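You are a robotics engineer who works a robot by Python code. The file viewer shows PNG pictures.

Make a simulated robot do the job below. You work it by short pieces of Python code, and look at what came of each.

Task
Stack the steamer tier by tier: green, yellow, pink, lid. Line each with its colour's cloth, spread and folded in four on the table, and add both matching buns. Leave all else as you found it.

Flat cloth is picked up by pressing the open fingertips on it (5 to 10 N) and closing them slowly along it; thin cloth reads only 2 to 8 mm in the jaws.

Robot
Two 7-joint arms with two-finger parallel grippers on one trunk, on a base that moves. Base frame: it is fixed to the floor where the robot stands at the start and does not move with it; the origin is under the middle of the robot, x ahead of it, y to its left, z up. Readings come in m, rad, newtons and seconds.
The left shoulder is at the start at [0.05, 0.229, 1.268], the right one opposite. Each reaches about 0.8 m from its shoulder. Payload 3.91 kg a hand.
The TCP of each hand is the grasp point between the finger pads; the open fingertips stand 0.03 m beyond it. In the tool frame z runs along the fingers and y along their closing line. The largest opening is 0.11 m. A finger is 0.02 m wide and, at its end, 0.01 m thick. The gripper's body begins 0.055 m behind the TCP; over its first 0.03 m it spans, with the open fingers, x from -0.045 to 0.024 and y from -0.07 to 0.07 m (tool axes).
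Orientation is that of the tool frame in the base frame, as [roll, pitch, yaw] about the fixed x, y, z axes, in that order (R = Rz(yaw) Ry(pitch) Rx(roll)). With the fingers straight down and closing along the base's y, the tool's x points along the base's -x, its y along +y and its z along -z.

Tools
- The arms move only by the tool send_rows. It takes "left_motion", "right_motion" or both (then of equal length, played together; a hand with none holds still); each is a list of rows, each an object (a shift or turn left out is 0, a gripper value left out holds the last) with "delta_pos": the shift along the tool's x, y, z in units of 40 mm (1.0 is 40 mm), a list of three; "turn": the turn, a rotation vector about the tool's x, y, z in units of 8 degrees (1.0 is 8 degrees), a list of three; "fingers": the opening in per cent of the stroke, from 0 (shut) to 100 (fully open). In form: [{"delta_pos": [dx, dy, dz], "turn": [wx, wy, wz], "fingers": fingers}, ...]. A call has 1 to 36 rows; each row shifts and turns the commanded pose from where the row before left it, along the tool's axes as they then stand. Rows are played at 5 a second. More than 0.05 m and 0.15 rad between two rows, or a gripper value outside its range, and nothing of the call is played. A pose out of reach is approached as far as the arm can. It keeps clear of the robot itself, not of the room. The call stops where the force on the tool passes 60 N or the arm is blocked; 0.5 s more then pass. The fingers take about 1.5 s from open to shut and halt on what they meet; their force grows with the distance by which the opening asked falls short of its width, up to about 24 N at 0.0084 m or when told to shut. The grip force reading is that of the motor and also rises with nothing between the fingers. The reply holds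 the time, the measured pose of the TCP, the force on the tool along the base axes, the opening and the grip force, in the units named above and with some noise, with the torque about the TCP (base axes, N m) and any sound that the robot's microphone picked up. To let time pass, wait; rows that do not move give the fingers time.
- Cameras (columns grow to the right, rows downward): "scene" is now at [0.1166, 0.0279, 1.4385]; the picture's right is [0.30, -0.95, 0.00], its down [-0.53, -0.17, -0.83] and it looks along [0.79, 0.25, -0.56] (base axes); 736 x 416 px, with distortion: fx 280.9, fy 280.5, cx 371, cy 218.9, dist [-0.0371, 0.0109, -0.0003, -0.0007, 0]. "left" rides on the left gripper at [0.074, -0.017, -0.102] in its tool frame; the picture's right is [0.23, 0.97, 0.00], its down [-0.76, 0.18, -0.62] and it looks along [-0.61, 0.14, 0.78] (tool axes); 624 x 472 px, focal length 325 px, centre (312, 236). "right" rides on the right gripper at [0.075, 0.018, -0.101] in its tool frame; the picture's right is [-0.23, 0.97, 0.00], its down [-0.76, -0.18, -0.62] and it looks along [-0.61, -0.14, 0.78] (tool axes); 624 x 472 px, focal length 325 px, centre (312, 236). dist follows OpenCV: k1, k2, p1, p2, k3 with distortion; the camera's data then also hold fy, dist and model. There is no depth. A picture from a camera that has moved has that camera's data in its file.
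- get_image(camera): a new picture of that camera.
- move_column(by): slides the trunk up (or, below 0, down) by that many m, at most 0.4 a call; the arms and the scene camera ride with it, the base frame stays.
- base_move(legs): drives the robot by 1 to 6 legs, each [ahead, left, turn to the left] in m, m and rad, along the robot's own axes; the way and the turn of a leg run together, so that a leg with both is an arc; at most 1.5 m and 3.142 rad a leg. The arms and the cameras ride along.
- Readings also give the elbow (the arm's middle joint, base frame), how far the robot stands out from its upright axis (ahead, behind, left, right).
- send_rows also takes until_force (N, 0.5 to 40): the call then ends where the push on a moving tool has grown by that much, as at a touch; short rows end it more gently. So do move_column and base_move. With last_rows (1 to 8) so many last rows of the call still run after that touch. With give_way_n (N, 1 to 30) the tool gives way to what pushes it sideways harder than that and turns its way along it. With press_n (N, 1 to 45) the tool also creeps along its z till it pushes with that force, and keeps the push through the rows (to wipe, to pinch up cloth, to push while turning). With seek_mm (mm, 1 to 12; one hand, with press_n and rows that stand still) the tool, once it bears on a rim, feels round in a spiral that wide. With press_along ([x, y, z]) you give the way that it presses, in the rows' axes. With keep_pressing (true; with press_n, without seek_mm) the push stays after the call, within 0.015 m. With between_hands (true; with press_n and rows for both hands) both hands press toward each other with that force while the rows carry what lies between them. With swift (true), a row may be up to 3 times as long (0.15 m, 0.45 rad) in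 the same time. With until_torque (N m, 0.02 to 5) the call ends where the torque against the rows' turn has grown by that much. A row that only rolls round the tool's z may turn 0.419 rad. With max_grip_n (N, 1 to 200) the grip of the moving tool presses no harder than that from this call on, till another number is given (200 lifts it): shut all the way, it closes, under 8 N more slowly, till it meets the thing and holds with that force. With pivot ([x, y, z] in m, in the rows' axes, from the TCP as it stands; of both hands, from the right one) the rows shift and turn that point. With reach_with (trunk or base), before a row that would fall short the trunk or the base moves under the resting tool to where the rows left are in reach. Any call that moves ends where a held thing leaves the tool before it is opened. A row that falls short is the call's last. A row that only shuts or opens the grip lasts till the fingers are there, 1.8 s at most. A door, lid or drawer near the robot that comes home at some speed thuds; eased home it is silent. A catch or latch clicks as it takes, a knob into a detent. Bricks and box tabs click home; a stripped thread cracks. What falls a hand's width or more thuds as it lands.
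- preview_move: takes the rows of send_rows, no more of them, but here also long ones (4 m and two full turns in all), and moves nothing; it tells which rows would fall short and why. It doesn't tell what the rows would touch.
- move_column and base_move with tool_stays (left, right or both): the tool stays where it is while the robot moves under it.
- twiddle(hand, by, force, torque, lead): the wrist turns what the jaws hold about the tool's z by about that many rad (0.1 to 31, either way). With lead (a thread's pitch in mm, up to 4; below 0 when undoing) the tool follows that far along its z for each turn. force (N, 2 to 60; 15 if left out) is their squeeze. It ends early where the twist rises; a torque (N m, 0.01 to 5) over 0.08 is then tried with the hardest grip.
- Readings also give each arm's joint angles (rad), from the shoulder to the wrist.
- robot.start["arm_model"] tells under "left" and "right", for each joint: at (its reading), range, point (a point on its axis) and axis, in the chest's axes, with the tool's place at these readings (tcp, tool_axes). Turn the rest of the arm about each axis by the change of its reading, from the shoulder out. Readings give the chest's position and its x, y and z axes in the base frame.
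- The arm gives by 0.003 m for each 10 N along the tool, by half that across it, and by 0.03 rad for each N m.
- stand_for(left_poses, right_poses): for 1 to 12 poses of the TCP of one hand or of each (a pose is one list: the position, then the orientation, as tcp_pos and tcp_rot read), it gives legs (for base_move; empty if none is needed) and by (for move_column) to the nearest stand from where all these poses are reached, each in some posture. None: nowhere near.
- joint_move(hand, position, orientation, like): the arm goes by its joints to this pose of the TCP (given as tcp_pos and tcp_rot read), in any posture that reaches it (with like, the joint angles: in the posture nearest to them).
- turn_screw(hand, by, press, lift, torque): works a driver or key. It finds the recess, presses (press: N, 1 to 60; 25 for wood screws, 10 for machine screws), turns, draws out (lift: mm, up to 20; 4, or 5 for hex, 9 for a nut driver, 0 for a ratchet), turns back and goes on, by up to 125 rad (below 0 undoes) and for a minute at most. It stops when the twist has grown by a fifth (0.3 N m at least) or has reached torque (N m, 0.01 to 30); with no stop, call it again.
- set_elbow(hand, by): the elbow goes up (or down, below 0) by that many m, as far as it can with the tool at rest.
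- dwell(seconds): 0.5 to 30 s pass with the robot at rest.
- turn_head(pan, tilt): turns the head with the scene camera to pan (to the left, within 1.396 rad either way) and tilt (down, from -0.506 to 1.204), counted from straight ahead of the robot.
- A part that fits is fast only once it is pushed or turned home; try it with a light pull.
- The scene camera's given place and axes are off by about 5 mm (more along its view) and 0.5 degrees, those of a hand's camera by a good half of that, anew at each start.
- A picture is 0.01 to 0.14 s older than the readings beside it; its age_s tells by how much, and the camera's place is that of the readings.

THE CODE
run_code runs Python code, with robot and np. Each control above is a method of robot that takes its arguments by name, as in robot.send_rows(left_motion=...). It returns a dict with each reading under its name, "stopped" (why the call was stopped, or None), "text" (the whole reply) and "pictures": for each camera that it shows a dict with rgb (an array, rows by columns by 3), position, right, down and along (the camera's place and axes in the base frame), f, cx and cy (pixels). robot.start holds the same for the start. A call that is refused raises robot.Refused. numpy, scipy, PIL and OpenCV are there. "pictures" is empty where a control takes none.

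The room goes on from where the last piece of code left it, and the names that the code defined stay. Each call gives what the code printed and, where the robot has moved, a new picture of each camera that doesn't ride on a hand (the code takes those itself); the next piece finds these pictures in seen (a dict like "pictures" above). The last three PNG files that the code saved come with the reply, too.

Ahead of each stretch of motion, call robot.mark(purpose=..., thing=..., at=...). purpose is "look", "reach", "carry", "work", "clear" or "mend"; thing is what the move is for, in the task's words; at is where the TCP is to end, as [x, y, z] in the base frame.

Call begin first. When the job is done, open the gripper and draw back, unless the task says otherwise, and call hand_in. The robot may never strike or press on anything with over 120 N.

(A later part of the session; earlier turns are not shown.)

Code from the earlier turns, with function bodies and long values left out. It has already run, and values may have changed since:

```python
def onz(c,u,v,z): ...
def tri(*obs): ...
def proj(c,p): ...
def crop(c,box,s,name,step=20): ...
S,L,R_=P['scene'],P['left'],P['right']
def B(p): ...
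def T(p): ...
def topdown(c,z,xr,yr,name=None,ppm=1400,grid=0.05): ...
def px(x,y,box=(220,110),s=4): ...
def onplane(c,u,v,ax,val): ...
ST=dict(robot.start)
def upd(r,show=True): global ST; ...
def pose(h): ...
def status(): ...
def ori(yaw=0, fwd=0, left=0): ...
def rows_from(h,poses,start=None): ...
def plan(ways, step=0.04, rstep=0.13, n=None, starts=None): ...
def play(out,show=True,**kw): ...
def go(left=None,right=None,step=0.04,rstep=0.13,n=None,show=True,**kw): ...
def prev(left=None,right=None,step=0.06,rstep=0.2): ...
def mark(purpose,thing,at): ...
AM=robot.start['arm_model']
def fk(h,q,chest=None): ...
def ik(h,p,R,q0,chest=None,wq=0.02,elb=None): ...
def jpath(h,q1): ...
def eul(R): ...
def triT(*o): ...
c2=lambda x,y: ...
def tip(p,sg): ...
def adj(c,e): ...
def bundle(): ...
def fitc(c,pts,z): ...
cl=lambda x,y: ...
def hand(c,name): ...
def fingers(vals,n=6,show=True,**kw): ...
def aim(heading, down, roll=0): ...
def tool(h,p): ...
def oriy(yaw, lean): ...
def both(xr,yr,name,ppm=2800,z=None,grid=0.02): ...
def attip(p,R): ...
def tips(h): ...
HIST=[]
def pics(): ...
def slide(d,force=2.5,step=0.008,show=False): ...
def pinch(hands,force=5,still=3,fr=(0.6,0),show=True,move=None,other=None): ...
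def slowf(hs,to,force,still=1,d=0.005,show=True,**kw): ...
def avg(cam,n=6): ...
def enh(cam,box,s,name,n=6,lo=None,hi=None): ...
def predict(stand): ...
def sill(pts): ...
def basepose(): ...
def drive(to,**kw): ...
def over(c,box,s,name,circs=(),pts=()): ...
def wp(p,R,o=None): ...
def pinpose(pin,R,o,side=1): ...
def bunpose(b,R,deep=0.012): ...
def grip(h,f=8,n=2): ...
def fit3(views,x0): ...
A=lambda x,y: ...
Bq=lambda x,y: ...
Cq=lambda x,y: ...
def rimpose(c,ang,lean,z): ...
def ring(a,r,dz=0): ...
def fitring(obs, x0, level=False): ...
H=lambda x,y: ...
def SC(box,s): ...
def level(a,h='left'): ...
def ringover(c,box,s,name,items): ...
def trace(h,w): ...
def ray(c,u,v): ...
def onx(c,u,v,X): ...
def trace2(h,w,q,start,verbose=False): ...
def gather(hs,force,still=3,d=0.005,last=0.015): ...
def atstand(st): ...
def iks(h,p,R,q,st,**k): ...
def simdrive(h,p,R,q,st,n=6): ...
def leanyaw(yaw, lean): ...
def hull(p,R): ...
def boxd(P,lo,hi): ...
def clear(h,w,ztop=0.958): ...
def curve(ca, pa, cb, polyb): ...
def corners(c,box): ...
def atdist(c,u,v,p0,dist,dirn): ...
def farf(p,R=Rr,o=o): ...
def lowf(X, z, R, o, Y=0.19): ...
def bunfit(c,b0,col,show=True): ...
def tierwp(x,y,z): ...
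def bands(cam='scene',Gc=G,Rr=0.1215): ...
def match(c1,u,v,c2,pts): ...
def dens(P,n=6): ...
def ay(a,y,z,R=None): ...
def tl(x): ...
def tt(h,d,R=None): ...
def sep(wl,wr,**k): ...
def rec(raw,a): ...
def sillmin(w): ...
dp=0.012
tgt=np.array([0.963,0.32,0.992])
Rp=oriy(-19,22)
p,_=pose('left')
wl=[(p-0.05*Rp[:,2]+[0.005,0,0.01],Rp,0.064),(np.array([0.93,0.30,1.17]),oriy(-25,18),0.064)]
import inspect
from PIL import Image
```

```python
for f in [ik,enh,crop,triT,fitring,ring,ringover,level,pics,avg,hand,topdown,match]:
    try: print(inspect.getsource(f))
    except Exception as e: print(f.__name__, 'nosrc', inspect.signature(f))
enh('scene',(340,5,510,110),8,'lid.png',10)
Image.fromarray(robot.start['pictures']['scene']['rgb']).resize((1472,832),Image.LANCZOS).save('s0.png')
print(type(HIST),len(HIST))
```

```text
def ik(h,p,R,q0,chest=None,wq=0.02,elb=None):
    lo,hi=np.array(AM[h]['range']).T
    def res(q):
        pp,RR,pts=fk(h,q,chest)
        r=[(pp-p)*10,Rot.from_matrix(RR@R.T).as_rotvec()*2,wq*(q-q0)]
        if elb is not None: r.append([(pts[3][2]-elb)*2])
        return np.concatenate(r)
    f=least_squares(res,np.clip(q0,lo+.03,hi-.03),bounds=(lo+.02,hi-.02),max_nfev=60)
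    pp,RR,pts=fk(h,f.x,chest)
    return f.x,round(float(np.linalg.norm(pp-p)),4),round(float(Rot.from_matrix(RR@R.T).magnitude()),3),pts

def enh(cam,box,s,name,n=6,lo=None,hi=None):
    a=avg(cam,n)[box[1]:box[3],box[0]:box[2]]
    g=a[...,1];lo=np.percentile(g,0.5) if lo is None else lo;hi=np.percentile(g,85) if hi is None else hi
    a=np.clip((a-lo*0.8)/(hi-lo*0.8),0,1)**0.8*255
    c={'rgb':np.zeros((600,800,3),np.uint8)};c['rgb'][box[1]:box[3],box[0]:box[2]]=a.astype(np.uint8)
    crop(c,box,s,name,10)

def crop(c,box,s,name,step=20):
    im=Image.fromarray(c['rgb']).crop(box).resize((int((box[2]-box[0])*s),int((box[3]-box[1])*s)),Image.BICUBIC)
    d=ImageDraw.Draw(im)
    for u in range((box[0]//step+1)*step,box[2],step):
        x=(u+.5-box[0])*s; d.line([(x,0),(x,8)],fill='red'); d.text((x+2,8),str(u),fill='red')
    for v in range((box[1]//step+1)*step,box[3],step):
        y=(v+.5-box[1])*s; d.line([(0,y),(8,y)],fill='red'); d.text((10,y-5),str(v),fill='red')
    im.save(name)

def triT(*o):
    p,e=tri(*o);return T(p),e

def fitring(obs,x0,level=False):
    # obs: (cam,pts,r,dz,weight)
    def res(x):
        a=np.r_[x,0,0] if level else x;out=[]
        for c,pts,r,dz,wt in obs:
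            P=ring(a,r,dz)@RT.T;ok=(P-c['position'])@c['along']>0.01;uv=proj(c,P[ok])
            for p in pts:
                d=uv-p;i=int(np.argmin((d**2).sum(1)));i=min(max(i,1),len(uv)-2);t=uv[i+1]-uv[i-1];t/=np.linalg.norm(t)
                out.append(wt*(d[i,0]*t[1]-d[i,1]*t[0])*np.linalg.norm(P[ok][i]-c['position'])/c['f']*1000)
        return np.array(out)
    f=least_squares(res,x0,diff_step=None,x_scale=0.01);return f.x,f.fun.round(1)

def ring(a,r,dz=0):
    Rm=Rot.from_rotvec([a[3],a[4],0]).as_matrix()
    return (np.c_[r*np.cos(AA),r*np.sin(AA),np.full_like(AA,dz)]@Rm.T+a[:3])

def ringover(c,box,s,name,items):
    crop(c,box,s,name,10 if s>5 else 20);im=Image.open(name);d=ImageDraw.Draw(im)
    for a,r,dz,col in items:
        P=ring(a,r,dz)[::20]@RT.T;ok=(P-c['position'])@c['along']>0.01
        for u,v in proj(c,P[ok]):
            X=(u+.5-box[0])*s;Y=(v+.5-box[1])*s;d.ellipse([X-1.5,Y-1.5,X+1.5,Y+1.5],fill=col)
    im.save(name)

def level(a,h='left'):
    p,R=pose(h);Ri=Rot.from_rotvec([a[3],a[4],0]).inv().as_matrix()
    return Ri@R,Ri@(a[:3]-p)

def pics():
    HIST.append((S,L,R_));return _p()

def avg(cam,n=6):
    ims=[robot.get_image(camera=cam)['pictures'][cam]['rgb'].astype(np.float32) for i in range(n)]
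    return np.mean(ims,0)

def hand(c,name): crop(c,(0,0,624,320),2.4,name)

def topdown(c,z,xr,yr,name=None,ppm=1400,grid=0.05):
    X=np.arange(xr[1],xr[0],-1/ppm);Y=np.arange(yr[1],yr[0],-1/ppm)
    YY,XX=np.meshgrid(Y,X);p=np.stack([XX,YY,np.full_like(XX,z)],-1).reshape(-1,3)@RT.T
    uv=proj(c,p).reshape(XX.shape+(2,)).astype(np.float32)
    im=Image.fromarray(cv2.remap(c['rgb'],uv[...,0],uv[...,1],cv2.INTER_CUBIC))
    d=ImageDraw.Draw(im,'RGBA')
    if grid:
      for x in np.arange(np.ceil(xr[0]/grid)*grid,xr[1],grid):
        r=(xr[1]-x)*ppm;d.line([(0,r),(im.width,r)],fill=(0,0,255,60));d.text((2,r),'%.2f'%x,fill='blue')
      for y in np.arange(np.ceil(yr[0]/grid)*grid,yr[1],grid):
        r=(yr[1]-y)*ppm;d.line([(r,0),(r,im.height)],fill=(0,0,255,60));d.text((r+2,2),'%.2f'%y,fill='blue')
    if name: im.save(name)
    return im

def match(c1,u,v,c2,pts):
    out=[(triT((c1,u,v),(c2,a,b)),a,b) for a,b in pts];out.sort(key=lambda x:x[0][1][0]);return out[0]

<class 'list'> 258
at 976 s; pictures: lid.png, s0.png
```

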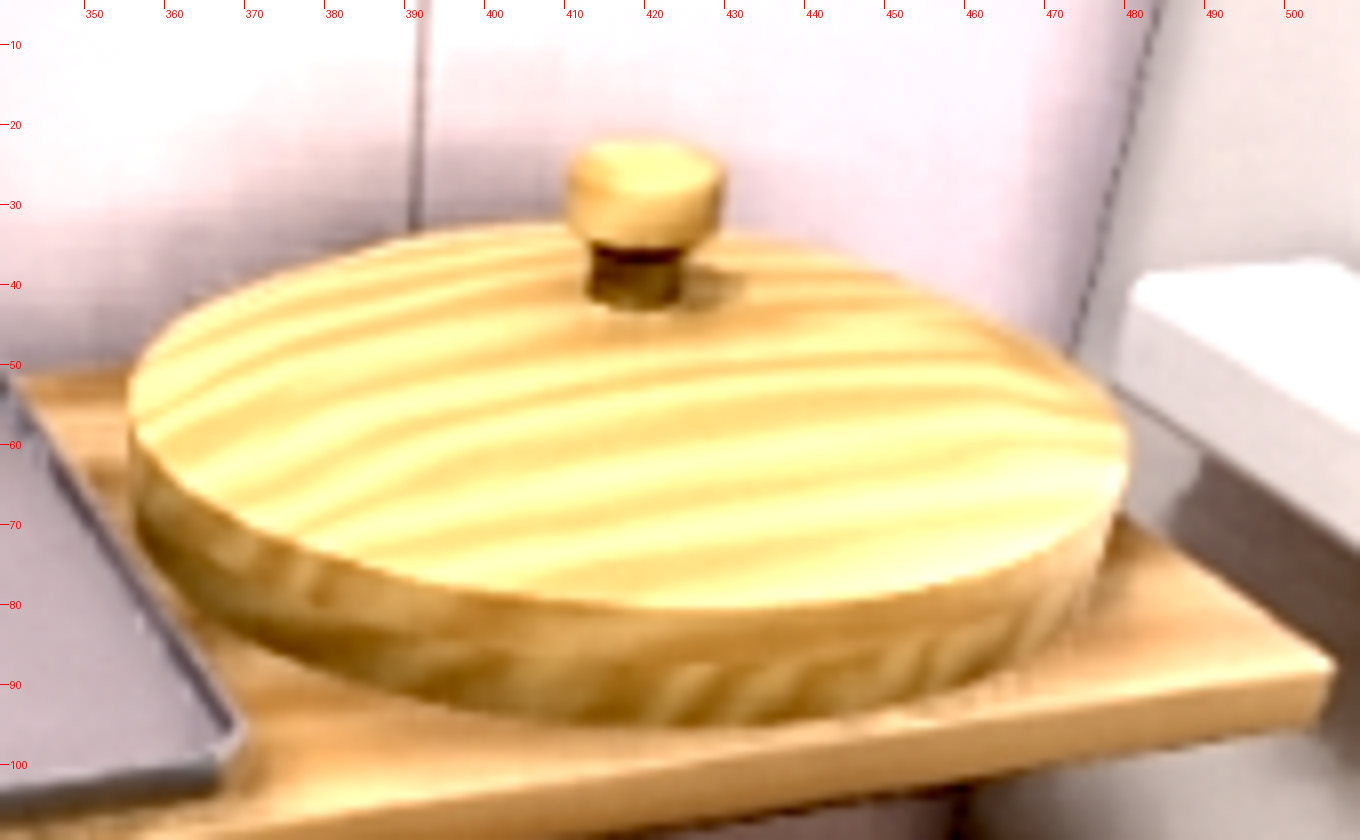

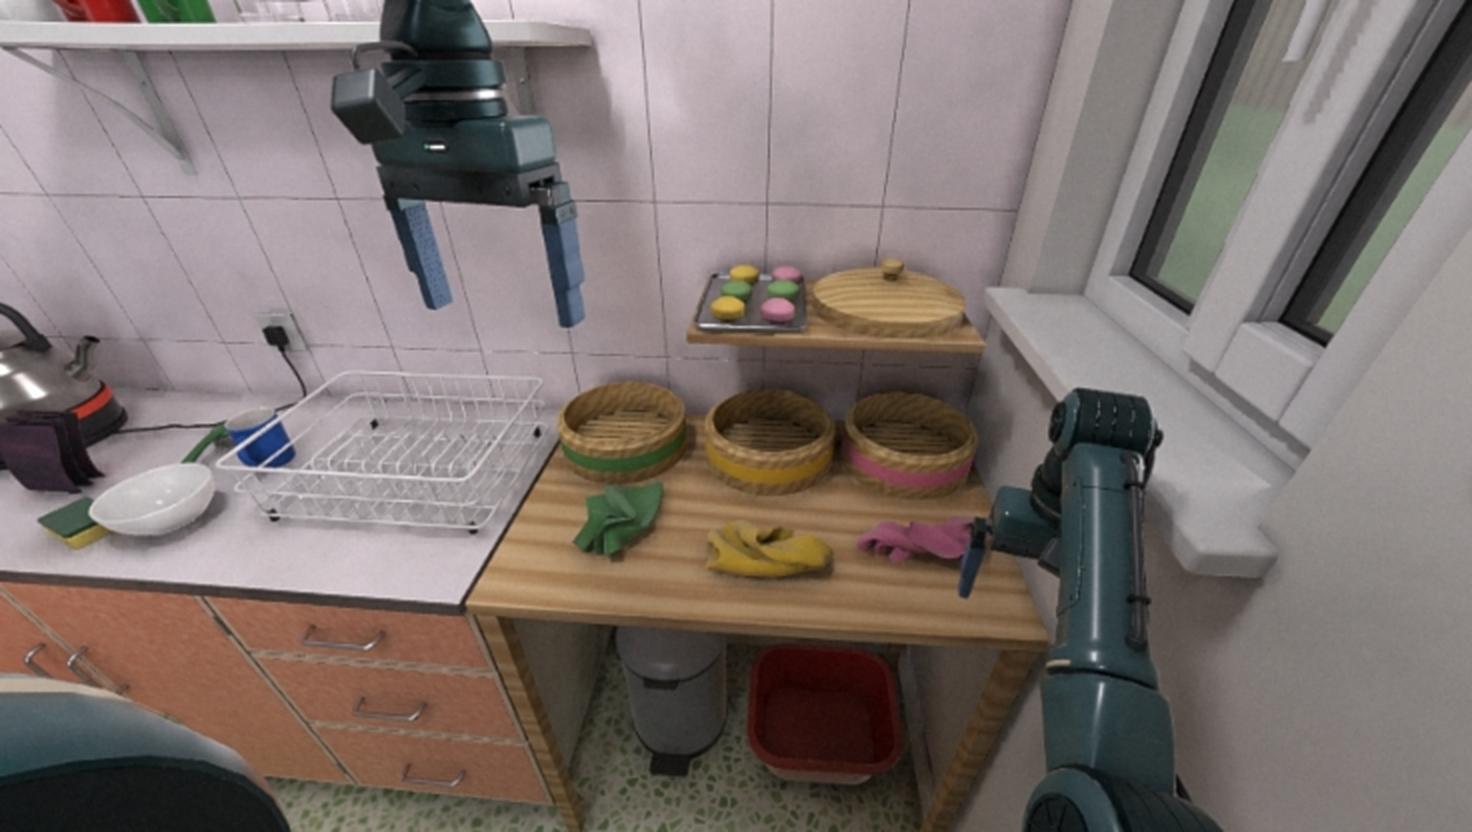

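```python
K=np.array([1.003,-0.163,1.160])
def lidclear(p,R,K=K):
    P=hull(p,R); P=P[[i for i in range(len(P)) if not 16<=i<28]]
    r=np.hypot(P[:,0]-K[0],P[:,1]-K[1])
    zt=np.where(r<0.125,1.142-0.017*(r/0.12)**2,1.105)
    return (P[:,2]-zt).min()
q0=np.array(ST['left_joint angles'])
for yaw in(-35,-45,-55):
  for lean in(30,38,45,52):
    R=oriy(yaw,lean);p=bunpose(K,R,0.012)
    w=[(np.array([0.92,0.08,1.23]),oriy((yaw-25)/2,(lean+18)/2)),(p-0.07*R[:,2],R),(p,R)]
    q=q0.copy()
    for p_,R__,o_ in plan({'left':w})['left']: q,e1,e2,pts=ik('left',p_,R__,q)
    print(yaw,lean,'err',e1,e2,'lidclear',round(lidclear(p,R),3),q.round(2),'elb',pts[3].round(2),'d',np.linalg.norm(pts[5]-pts[1]).round(3))
print(AM['left']['range'])
```

```text
-35 30 err 0.0242 0.107 lidclear 0.074 [ 1.85 -0.38 -1.57  0.25  1.58 -1.18  0.29] elb [0.69 0.14 1.25] d 0.61
-35 38 err 0.0098 0.041 lidclear 0.066 [ 1.84 -0.38 -1.57  0.27  1.53 -1.11  0.33] elb [0.69 0.14 1.25] d 0.61
-35 45 err 0.0 0.0 lidclear 0.059 [ 1.85 -0.32 -1.68  0.43  1.54 -1.01  0.46] elb [0.71 0.16 1.25] d 0.605
-35 52 err 0.0 0.0 lidclear 0.044 [ 1.85 -0.18 -1.72  0.73  1.37 -0.89  0.71] elb [0.73 0.2  1.26] d 0.585
-45 30 err 0.0232 0.102 lidclear 0.074 [ 1.85 -0.38 -1.57  0.2   1.69 -1.17  0.07] elb [0.69 0.14 1.25] d 0.611
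-45 38 err 0.0083 0.035 lidclear 0.066 [ 1.83 -0.38 -1.58  0.2   1.68 -1.09  0.07] elb [0.69 0.14 1.25] d 0.611
-45 45 err 0.0 0.0 lidclear 0.059 [ 1.83 -0.26 -1.61  0.46  1.62 -0.97  0.23] elb [0.72 0.17 1.25] d 0.603
-45 52 err 0.0 0.0 lidclear 0.044 [ 1.82 -0.12 -1.65  0.75  1.47 -0.83  0.45] elb [0.74 0.21 1.25] d 0.583
-55 30 err 0.0243 0.107 lidclear 0.074 [ 1.84 -0.38 -1.57  0.15  1.79 -1.18 -0.16] elb [0.69 0.14 1.25] d 0.611
-55 38 err 0.0099 0.042 lidclear 0.066 [ 1.82 -0.38 -1.54  0.14  1.79 -1.1  -0.19] elb [0.7  0.14 1.25] d 0.611
-55 45 err 0.0 0.0 lidclear 0.059 [ 1.8  -0.26 -1.53  0.38  1.73 -0.99 -0.08] elb [0.72 0.17 1.25] d 0.607
-55 52 err 0.0 0.0 lidclear 0.044 [ 1.78 -0.09 -1.56  0.7   1.61 -0.82  0.12] elb [0.74 0.22 1.24] d 0.587
[[-1.15192, 2.96706], [-0.40143, 2.56563], [-2.56563, 2.56563], [0.03491, 2.51327], [-2.86234, 2.86234], [-2.00713, 2.00713], [-3.00197, 3.00197]]
at 976 s; pictures: none, as the robot has not moved
```

```python
RL=oriy(-45,50);pk=bunpose(K,RL,0.012)
w=[(np.array([0.915,0.08,1.225]),oriy(-36,35),0.066),(pk-0.06*RL[:,2],RL,0.066)]
trace('left',w);clear('left',w,1.036);prev(left=w)
mark('reach','lid',pk)
r=go(left=w,max_grip_n=200)
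pics();hand(L,'l.png')
```

```text
left sill 0.374 err 0.0 0.0 end q [ 1.93  0.03 -1.65  1.01  1.48 -0.93  0.57] elbow [0.744 0.257 1.285] wrist [ 0.858 -0.018  1.332]
left shelf, stack, back wall, right wall [0.088 0.135 0.128 0.218]
every row is in reach
["left joints allow a turn about the tool's z of: [3.491, -2.443]", 'stops so far: 1']
t 978.8 stopped None base [0.3608 0.1309] -0.244 chest z 1.1768
  left [ 0.9606 -0.1217  1.2079] z [ 0.54 -0.54 -0.65] y [0.7  0.71 0.  ] open 0.0667 gf 0.0 F [ 0.3 -0.5  0.5] elb [0.745 0.254 1.284] q [ 1.93  0.02 -1.65  1.    1.48 -0.94  0.57]
  right [ 0.8016 -0.0998  0.926 ] z [ 0.46  0.17 -0.87] y [-0.55  0.83 -0.13] open 0.0209 gf 0.2 F [-0.5  0.3  0.3] elb [ 0.484 -0.194  0.909] q [ 0.44  0.2  -0.36  1.96  0.46 -1.78 -0.31]
at 979 s; pictures: scene, l.png
```

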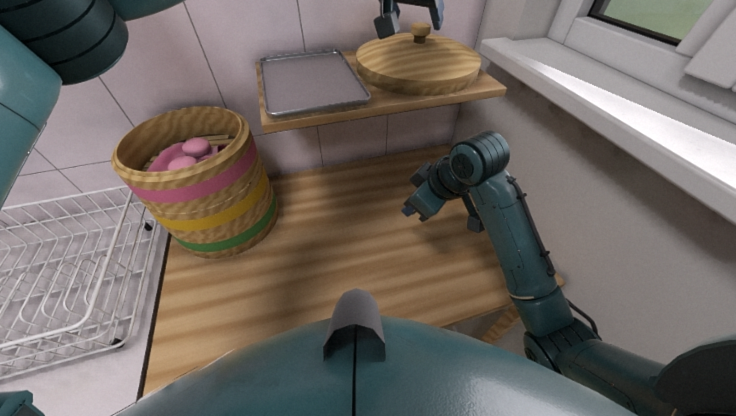

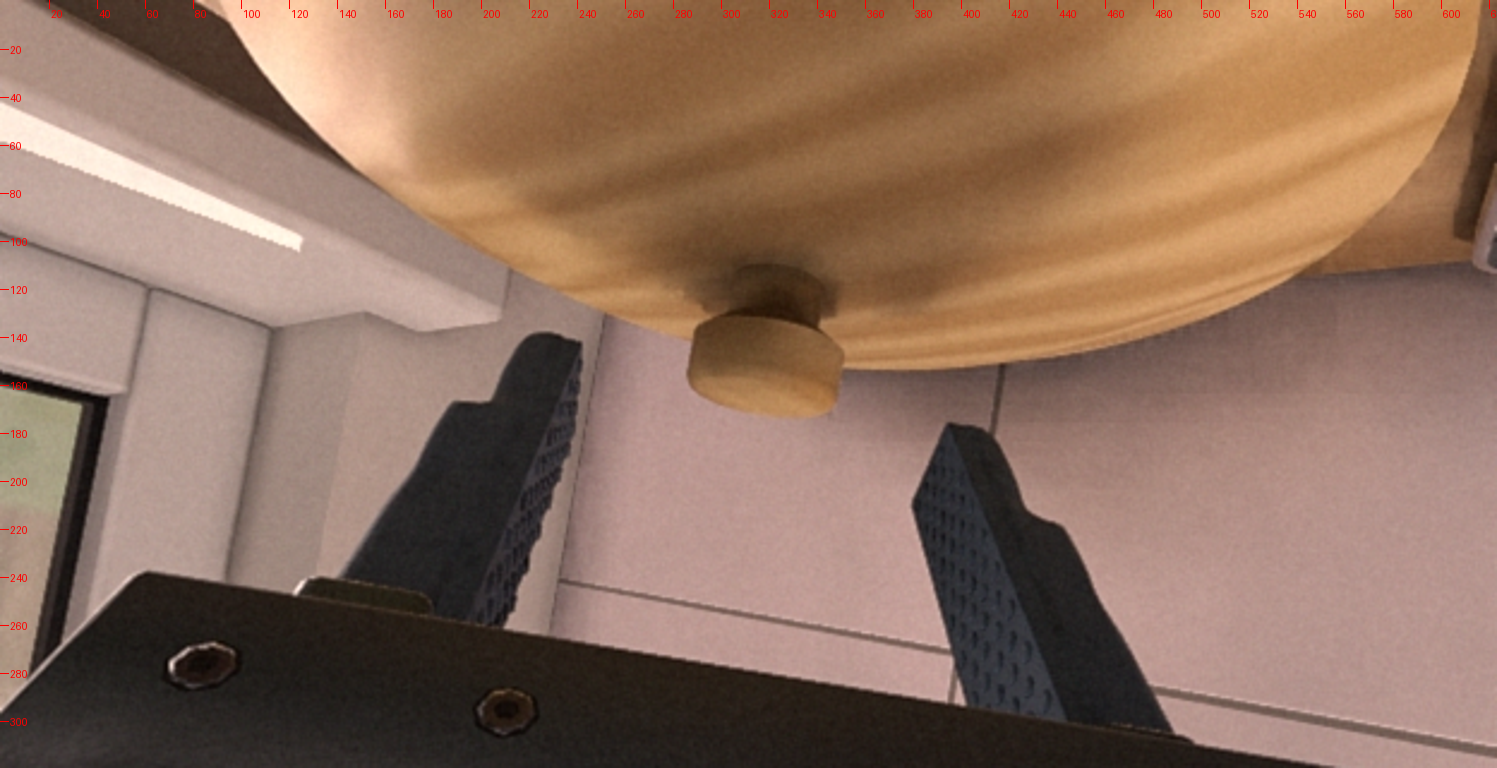

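```python
S_prev=HIST[-1][0]
print(triT((S_prev,420,25.0),(L,317,163.5)))
print(triT((S_prev,420,28.8),(L,318.5,150.5)))
print(triT((S_prev,419,40.8),(L,324,120)))
crop(L,(260,90,380,190),10,'l.png',10)
crop(S,(340,0,510,110),8,'s.png',10)
print(T(L['position']),T(S['position']))
```

```text
(array([ 1.0157, -0.1684,  1.1676]), [0.0004, 0.0004])
(array([ 1.0146, -0.1685,  1.1606]), [0.0014, 0.0014])
(array([ 1.0154, -0.1693,  1.1403]), [0.0012, 0.0012])
[ 0.8571 -0.0455  1.221 ] [0.459  0.1002 1.3266]
at 979 s; pictures: l.png, s.png
```

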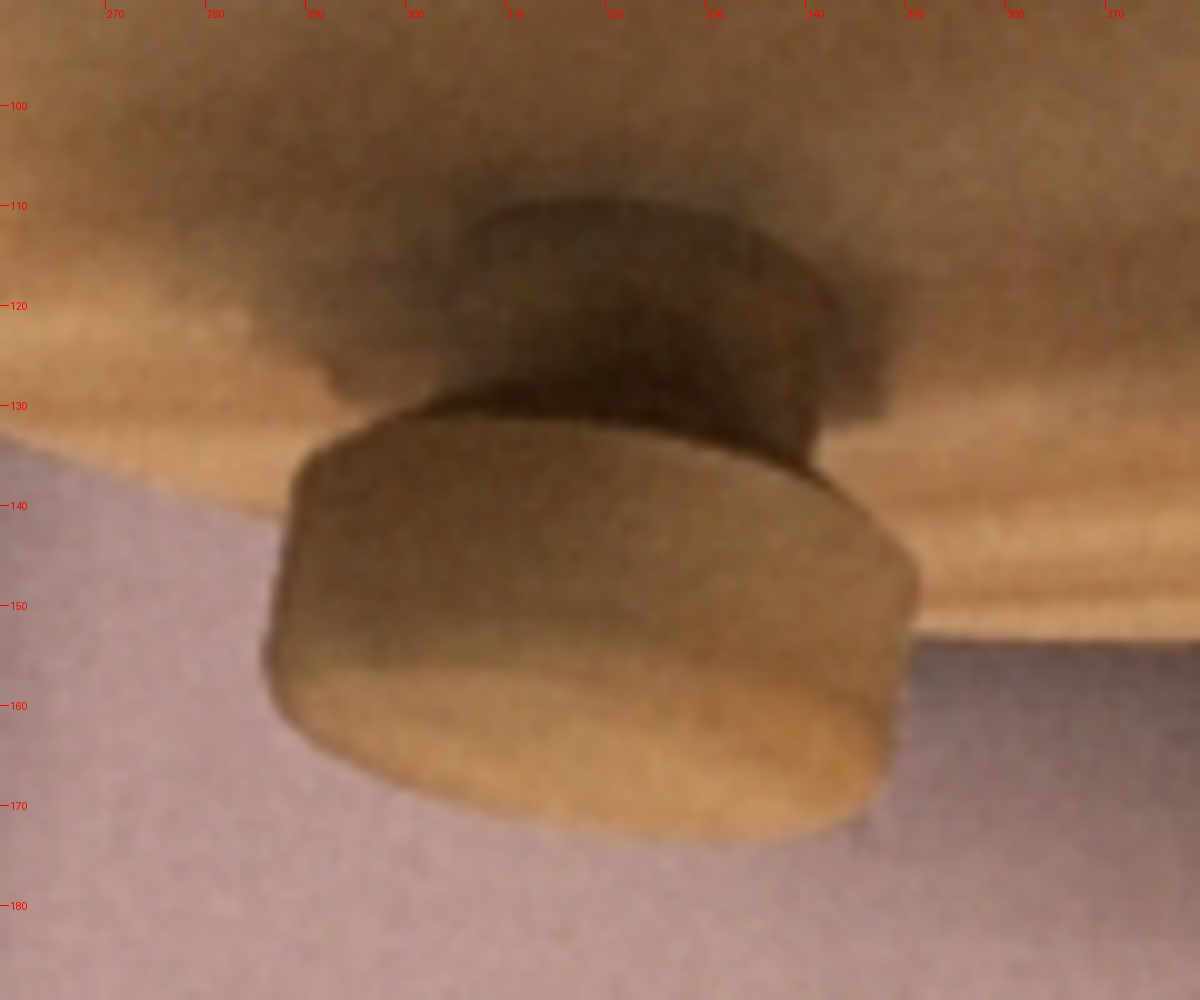

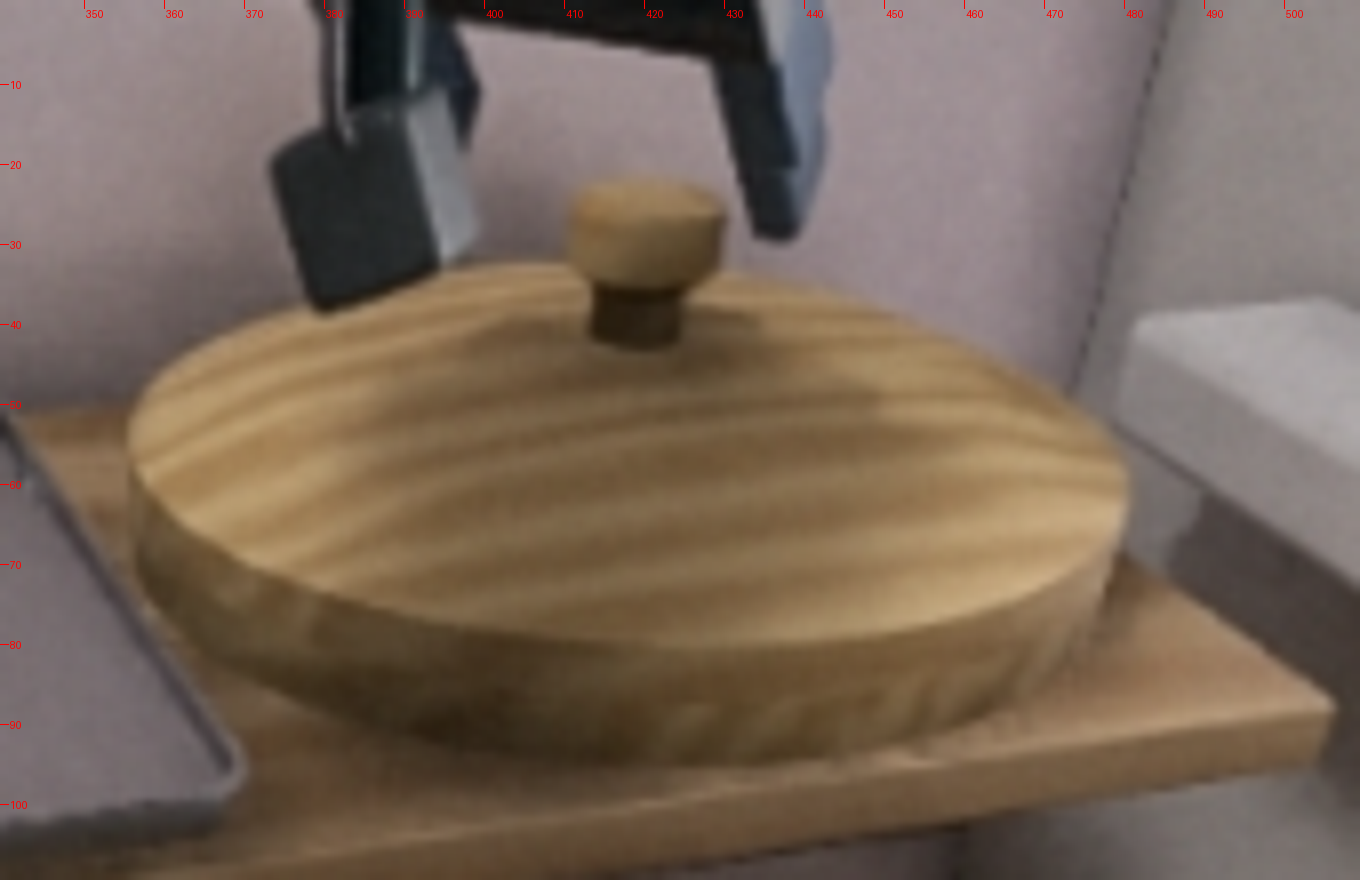

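```python
ps=np.array([(355.6,55),(357.5,59.6),(364,66),(374,71.5),(390,77),(410,79.7),(425,80.2),(445,79.3),(462,76),(474,70),(480.2,61)])
pl=np.array([(89,5),(100,24),(124,52),(615,8),(612,28),(603,50),(587,74),(567,94)],float)
pb=np.array([(362,78),(374,85.5),(390,91.5),(410,94.7),(425,95.2),(445,93.8),(462,89.5),(472,83)])
for r_ in(0.118,0.1215,0.125):
    print(r_,'scene',fitring([(S,ps,r_,0,1)],[1.01,-0.165,1.125],True))
    print(r_,'hand',fitring([(L,pl,r_,0,1)],[1.01,-0.165,1.125],True))
    print(r_,'both',fitring([(S,ps,r_,0,1),(L,pl,r_,0,1)],[1.01,-0.165,1.125],True))
    print(r_,'bottom',fitring([(S,pb,r_,0,1)],[1.01,-0.165,1.095],True))
crop(L,(60,0,340,160),5,'l.png',20);crop(L,(344,0,624,160),5,'l2.png',20)
S0=robot.start['pictures']['scene']
crop(S0,(395,115,505,180),10,'s.png',10)
```

```text
0.118 scene (array([ 0.9936, -0.1585,  1.1258]), array([ 0.3, -0.4, -0.4,  0. ,  1. ,  0. , -0.5, -0.1,  0.4, -0.3,  0.1]))
0.118 hand (array([ 0.9954, -0.1558,  1.1269]), array([-0.7,  0.3,  0.5, -0.3,  0.4,  0.3, -0. , -0.6]))
0.118 both (array([ 0.9931, -0.156 ,  1.1265]), array([-2.3, -2.4, -1.5, -0.6,  0.7,  0.1, -0.2,  0.5,  1.4,  1.2,  2.1,
       -2.4, -1. , -0.1, -0. ,  1.1,  1.3,  1.4,  1. ]))
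0.118 bottom (array([ 0.9982, -0.1619,  1.0979]), array([ 0.2, -0.5,  0.4,  0. , -0.4, -0. ,  0.5, -0.2]))
0.1215 scene (array([ 1.0094, -0.1662,  1.1198]), array([ 0.4, -0.4, -0.4,  0. ,  1. ,  0. , -0.5, -0.1,  0.4, -0.3,  0.1]))
0.1215 hand (array([ 0.9995, -0.1591,  1.1241]), array([-0.7,  0.3,  0.6, -0.3,  0.4,  0.3, -0. , -0.6]))
0.1215 both (array([ 1.0002, -0.1598,  1.1248]), array([-4. , -3.3, -1.7, -0.5,  1. ,  0.4, -0. ,  0.5,  1. ,  0.1, -0.8,
       -1.3, -0.4, -0.4,  1.3,  1.6,  1. ,  0.2, -0.7]))
0.1215 bottom (array([ 1.0142, -0.1697,  1.0911]), array([ 0.2, -0.5,  0.4,  0. , -0.4, -0. ,  0.5, -0.2]))
0.125 scene (array([ 1.0253, -0.1738,  1.1139]), array([ 0.4, -0.4, -0.4,  0. ,  1. ,  0. , -0.5, -0.1,  0.4, -0.3,  0.1]))
0.125 hand (array([ 1.0036, -0.1623,  1.1213]), array([-0.7,  0.3,  0.6, -0.3,  0.4,  0.3, -0. , -0.6]))
0.125 both (array([ 1.0069, -0.1634,  1.1233]), array([-5.6, -4.1, -1.9, -0.4,  1.2,  0.6,  0.2,  0.6,  0.8, -0.9, -3.7,
       -0.3, -0. , -0.8,  2.6,  2.1,  0.6, -1. , -2.6]))
0.125 bottom (array([ 1.0302, -0.1774,  1.0843]), array([ 0.2, -0.5,  0.4,  0. , -0.4, -0. ,  0.5, -0.3]))
at 979 s; pictures: l.png, l2.png, s.png
```

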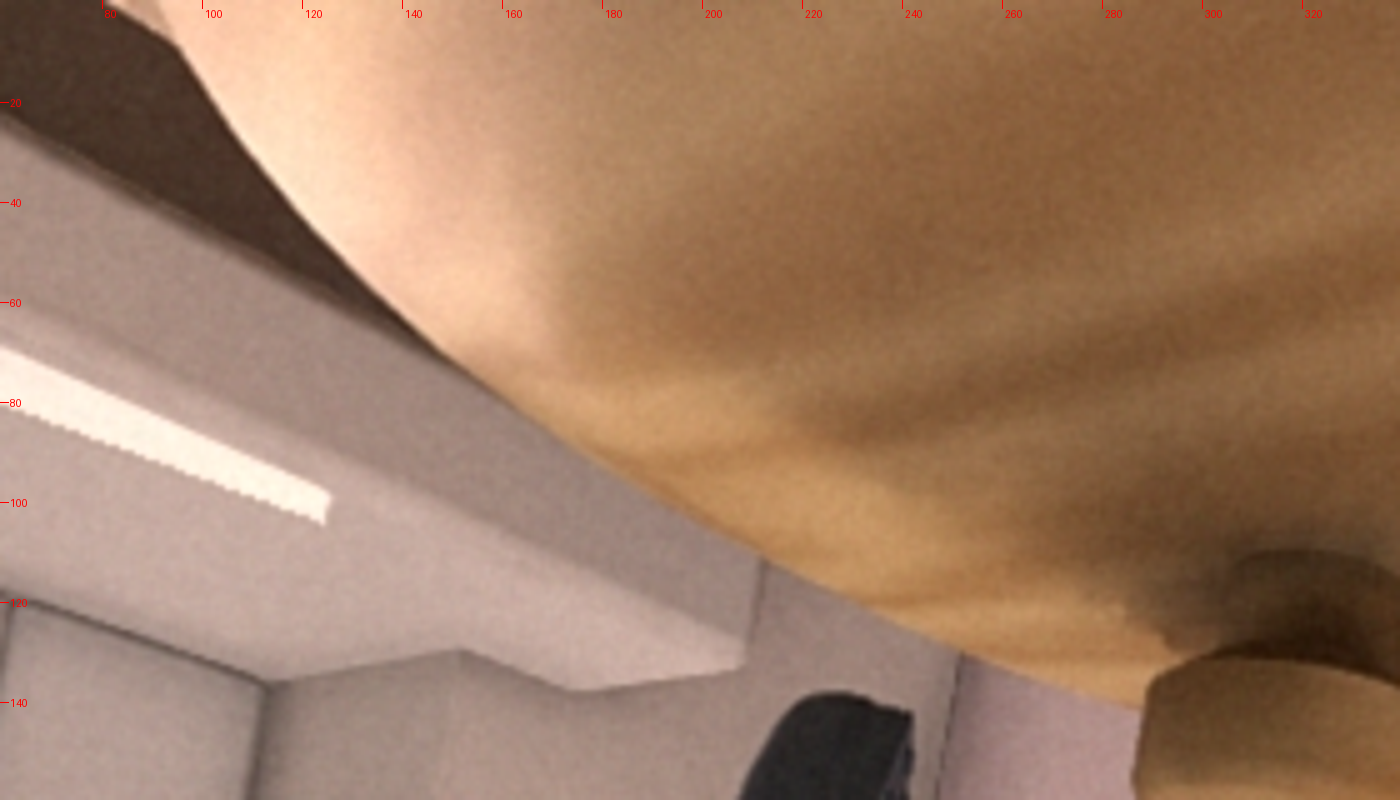

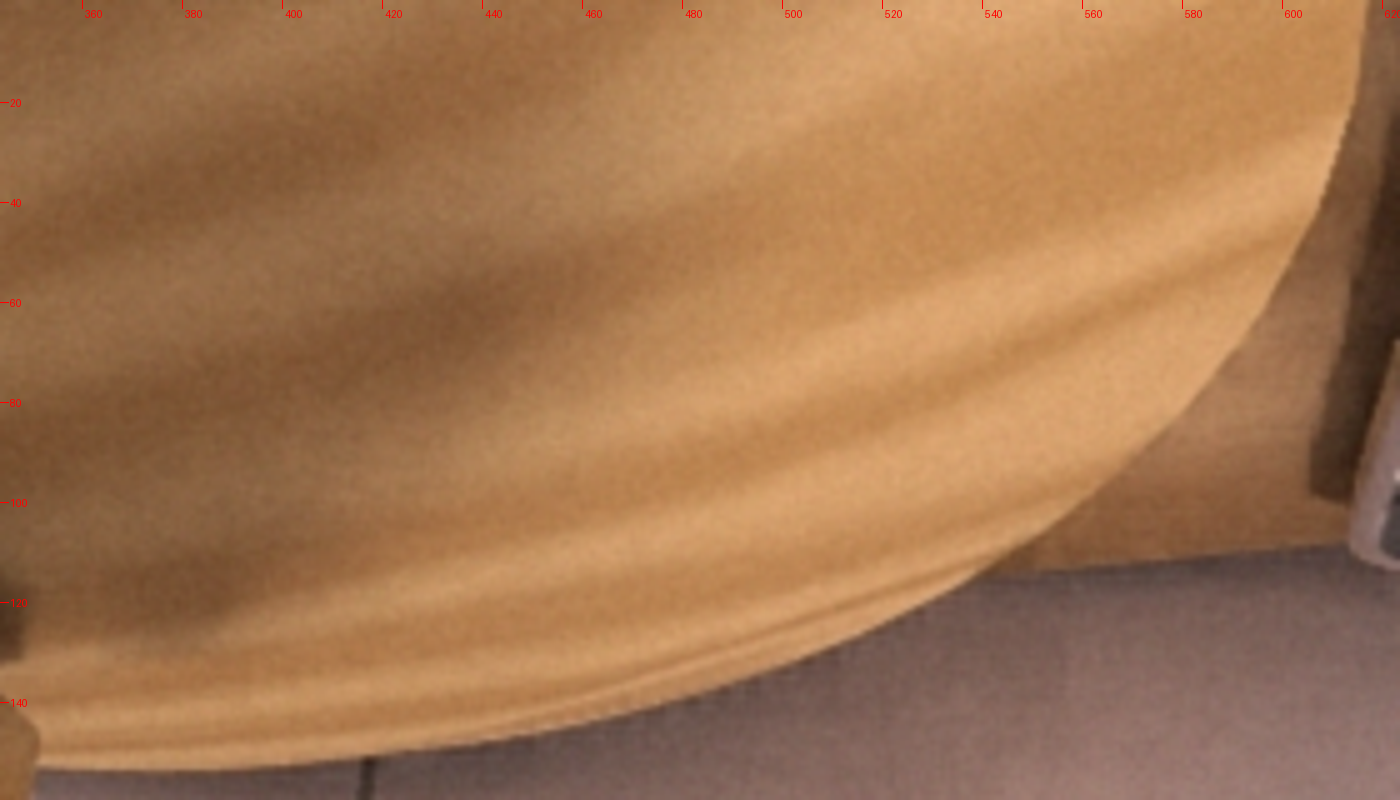

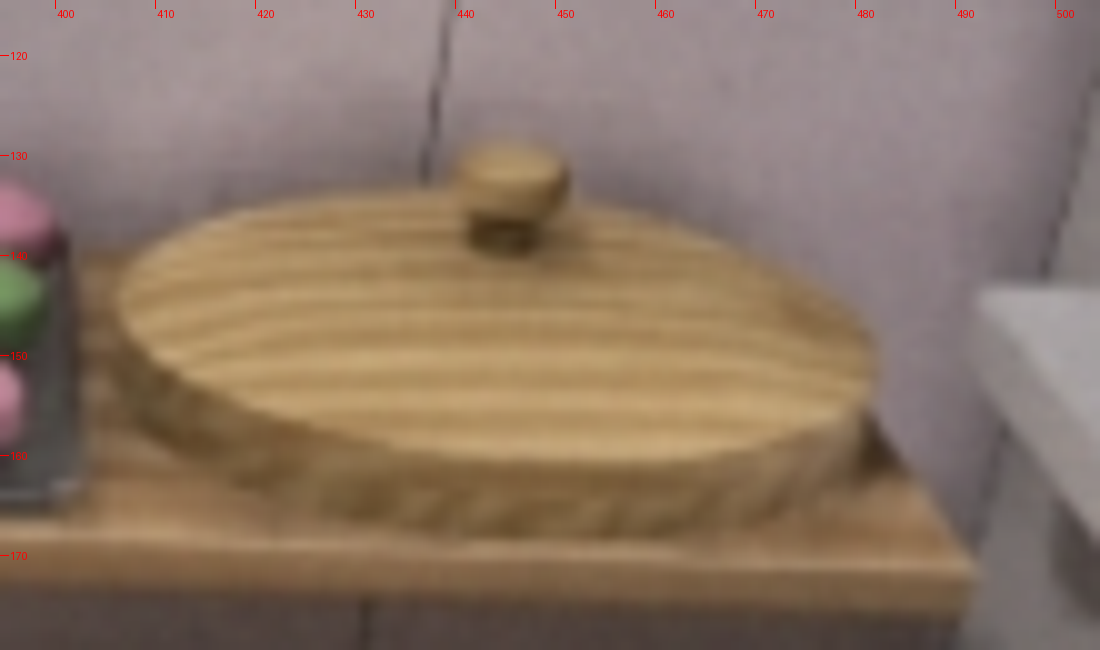

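```python
pl=np.array([(95,9.5),(106.5,26),(123,45.5),(139,62),(616.5,4),(613.5,22),(607,42),(596,61),(580,81.5),(560,99.5),(540,112.5)],float)
for r_ in(0.118,0.1215,0.125):
    a,e=fitring([(L,pl,r_,0,1)],[1.01,-0.165,1.125],True);print(r_,'hand',a,e)
    c=T(L['position'])
    for nm,uv in(('top',(317,163.5)),('mid',(318.7,151.5)),('foot',(323.5,119))):
        p=T(onz(L,*uv,1.16));d=p-c;t=np.dot(a[:2]-c[:2],d[:2])/np.dot(d[:2],d[:2]);print('  ',nm,(c+t*d).round(4),'head dia',round(63.5/325*np.dot(B(c+t*d)-L['position'],L['along']),4))
```

```text
0.118 hand [ 0.9962 -0.1555  1.1253] [-0.1 -0.1 -0.1  0.4 -0.3  0.   0.4  0.2  0.2 -0.  -0.6]
   top [ 0.9973 -0.1541  1.1734] head dia 0.035
   mid [ 0.9971 -0.1543  1.1667] head dia 0.0351
   foot [ 0.9968 -0.1547  1.1482] head dia 0.0352
0.1215 hand [ 1.0003 -0.1587  1.1224] [-0.1 -0.1 -0.1  0.5 -0.3  0.   0.4  0.2  0.2 -0.  -0.6]
   top [ 1.0014 -0.1574  1.172 ] head dia 0.036
   mid [ 1.0013 -0.1575  1.1651] head dia 0.0361
   foot [ 1.001  -0.1579  1.1461] head dia 0.0363
0.125 hand [ 1.0045 -0.162   1.1196] [-0.1 -0.1 -0.1  0.5 -0.3  0.   0.4  0.2  0.2 -0.  -0.6]
   top [ 1.0056 -0.1606  1.1706] head dia 0.0371
   mid [ 1.0054 -0.1608  1.1634] head dia 0.0371
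   foot [ 1.0051 -0.1612  1.1439] head dia 0.0373
at 979 s; pictures: none, as the robot has not moved
```

```python
K=np.array([1.0013,-0.1575,1.166]);pk=bunpose(K,RL,0.012)
mark('reach','lid',pk)
r=go(left=[(pk,RL,0.056)],step=0.02,until_force=4)
pics();hand(L,'l.png')
print(proj(L,B(np.array([1.0013,-0.1575,1.165]))[None]))
```

```text
["left joints allow a turn about the tool's z of: [3.316, -2.618]", 'stops so far: 1']
t 981.2 stopped None base [0.3609 0.1309] -0.244 chest z 1.1768
  left [ 0.9926 -0.1471  1.1781] z [ 0.54 -0.55 -0.64] y [ 0.71  0.71 -0.  ] open 0.0557 gf 0.1 F [ 0.3 -0.1  0.6] elb [0.738 0.213 1.254] q [ 1.83 -0.12 -1.62  0.73  1.49 -0.88  0.41]
  right [ 0.8016 -0.0999  0.9259] z [ 0.46  0.17 -0.87] y [-0.55  0.83 -0.13] open 0.0209 gf 0.0 F [-0.7  0.3  0.5] elb [ 0.484 -0.194  0.909] q [ 0.44  0.2  -0.36  1.96  0.46 -1.78 -0.31]
[[313.9308 189.7771]]
at 981 s; pictures: scene, l.png
```

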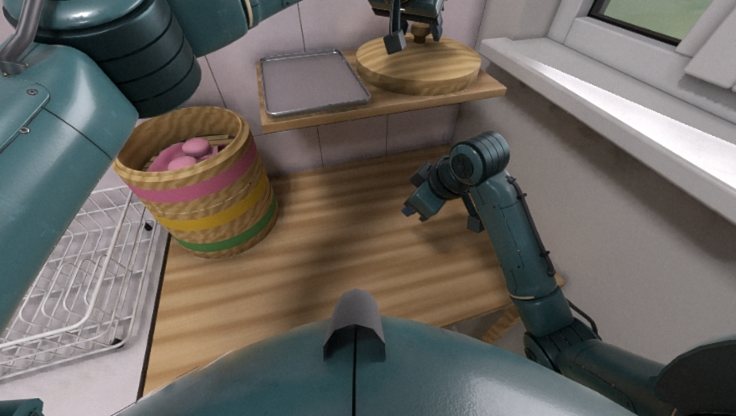

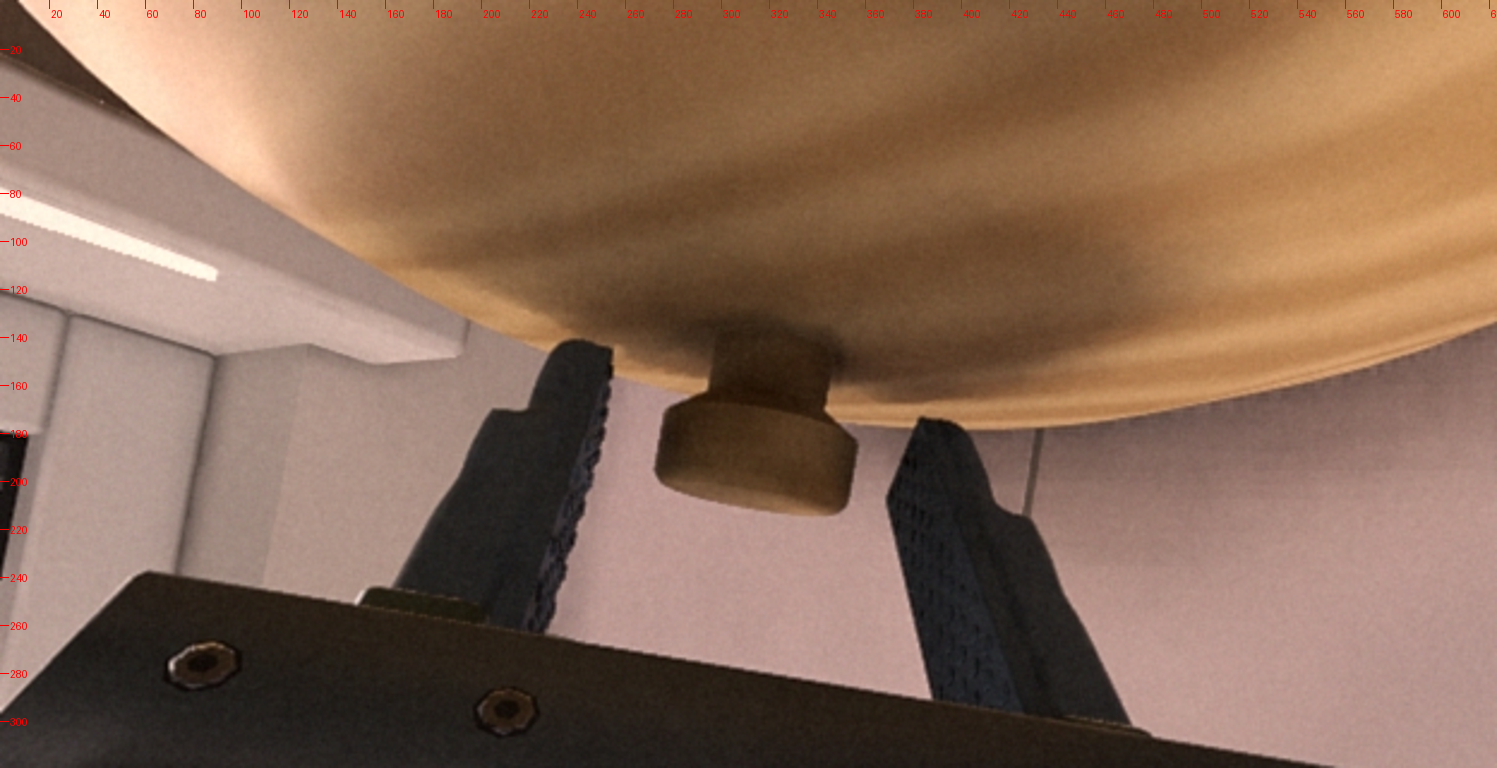

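```python
Lp=HIST[-1][1]
print(triT((Lp,318.7,151.5),(L,314.7,190)))
r=upd(robot.send_rows(left_motion=[{'fingers':0}]),True)
print(ST['left_opening'])
if 0.028<ST['left_opening']<0.04:
    p,R=pose('left');pk=p.copy()
    mark('carry','lid',p+[-0.03,0.01,0.05])
    w=[(p+[-0.004,0,0.02],R),(p+[-0.03,0.01,0.05],R)]
    r=go(left=w,step=0.02)
pics();hand(L,'l.png');crop(S,(320,0,520,120),7,'s.png',10)
```

```text
(array([ 1.0015, -0.1575,  1.165 ]), [0.0002, 0.0002])
t 982.2 stopped None base [0.3609 0.1309] -0.244 chest z 1.1768
  left [ 0.9924 -0.1472  1.1781] z [ 0.54 -0.55 -0.64] y [ 0.71  0.7  -0.  ] open 0.0348 gf 24.0 F [ 0.2 -0.1  0.5] elb [0.738 0.213 1.254] q [ 1.83 -0.12 -1.62  0.73  1.49 -0.88  0.41]
  right [ 0.8016 -0.0998  0.9259] z [ 0.46  0.17 -0.87] y [-0.55  0.83 -0.13] open 0.0209 gf 0.0 F [-0.3  0.3  0.6] elb [ 0.484 -0.194  0.909] q [ 0.44  0.2  -0.36  1.96  0.46 -1.78 -0.31]
0.0348
["left joints allow a turn about the tool's z of: [3.491, -2.443]", 'stops so far: 1']
t 983.7 stopped None base [0.3609 0.1309] -0.244 chest z 1.1774
  left [ 0.962  -0.1372  1.2285] z [ 0.54 -0.55 -0.64] y [ 0.71  0.7  -0.  ] open 0.0348 gf 24.2 F [ 0.4 -0.1 -1.2] elb [0.736 0.234 1.288] q [ 1.94 -0.05 -1.61  0.88  1.52 -0.96  0.5 ]
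  right [ 0.8017 -0.0998  0.9257] z [ 0.46  0.17 -0.87] y [-0.55  0.83 -0.13] open 0.0209 gf 0.0 F [-0.6  0.4  0.4] elb [ 0.484 -0.194  0.91 ] q [ 0.44  0.2  -0.36  1.96  0.46 -1.78 -0.31]
at 984 s; pictures: scene, l.png, s.png
```

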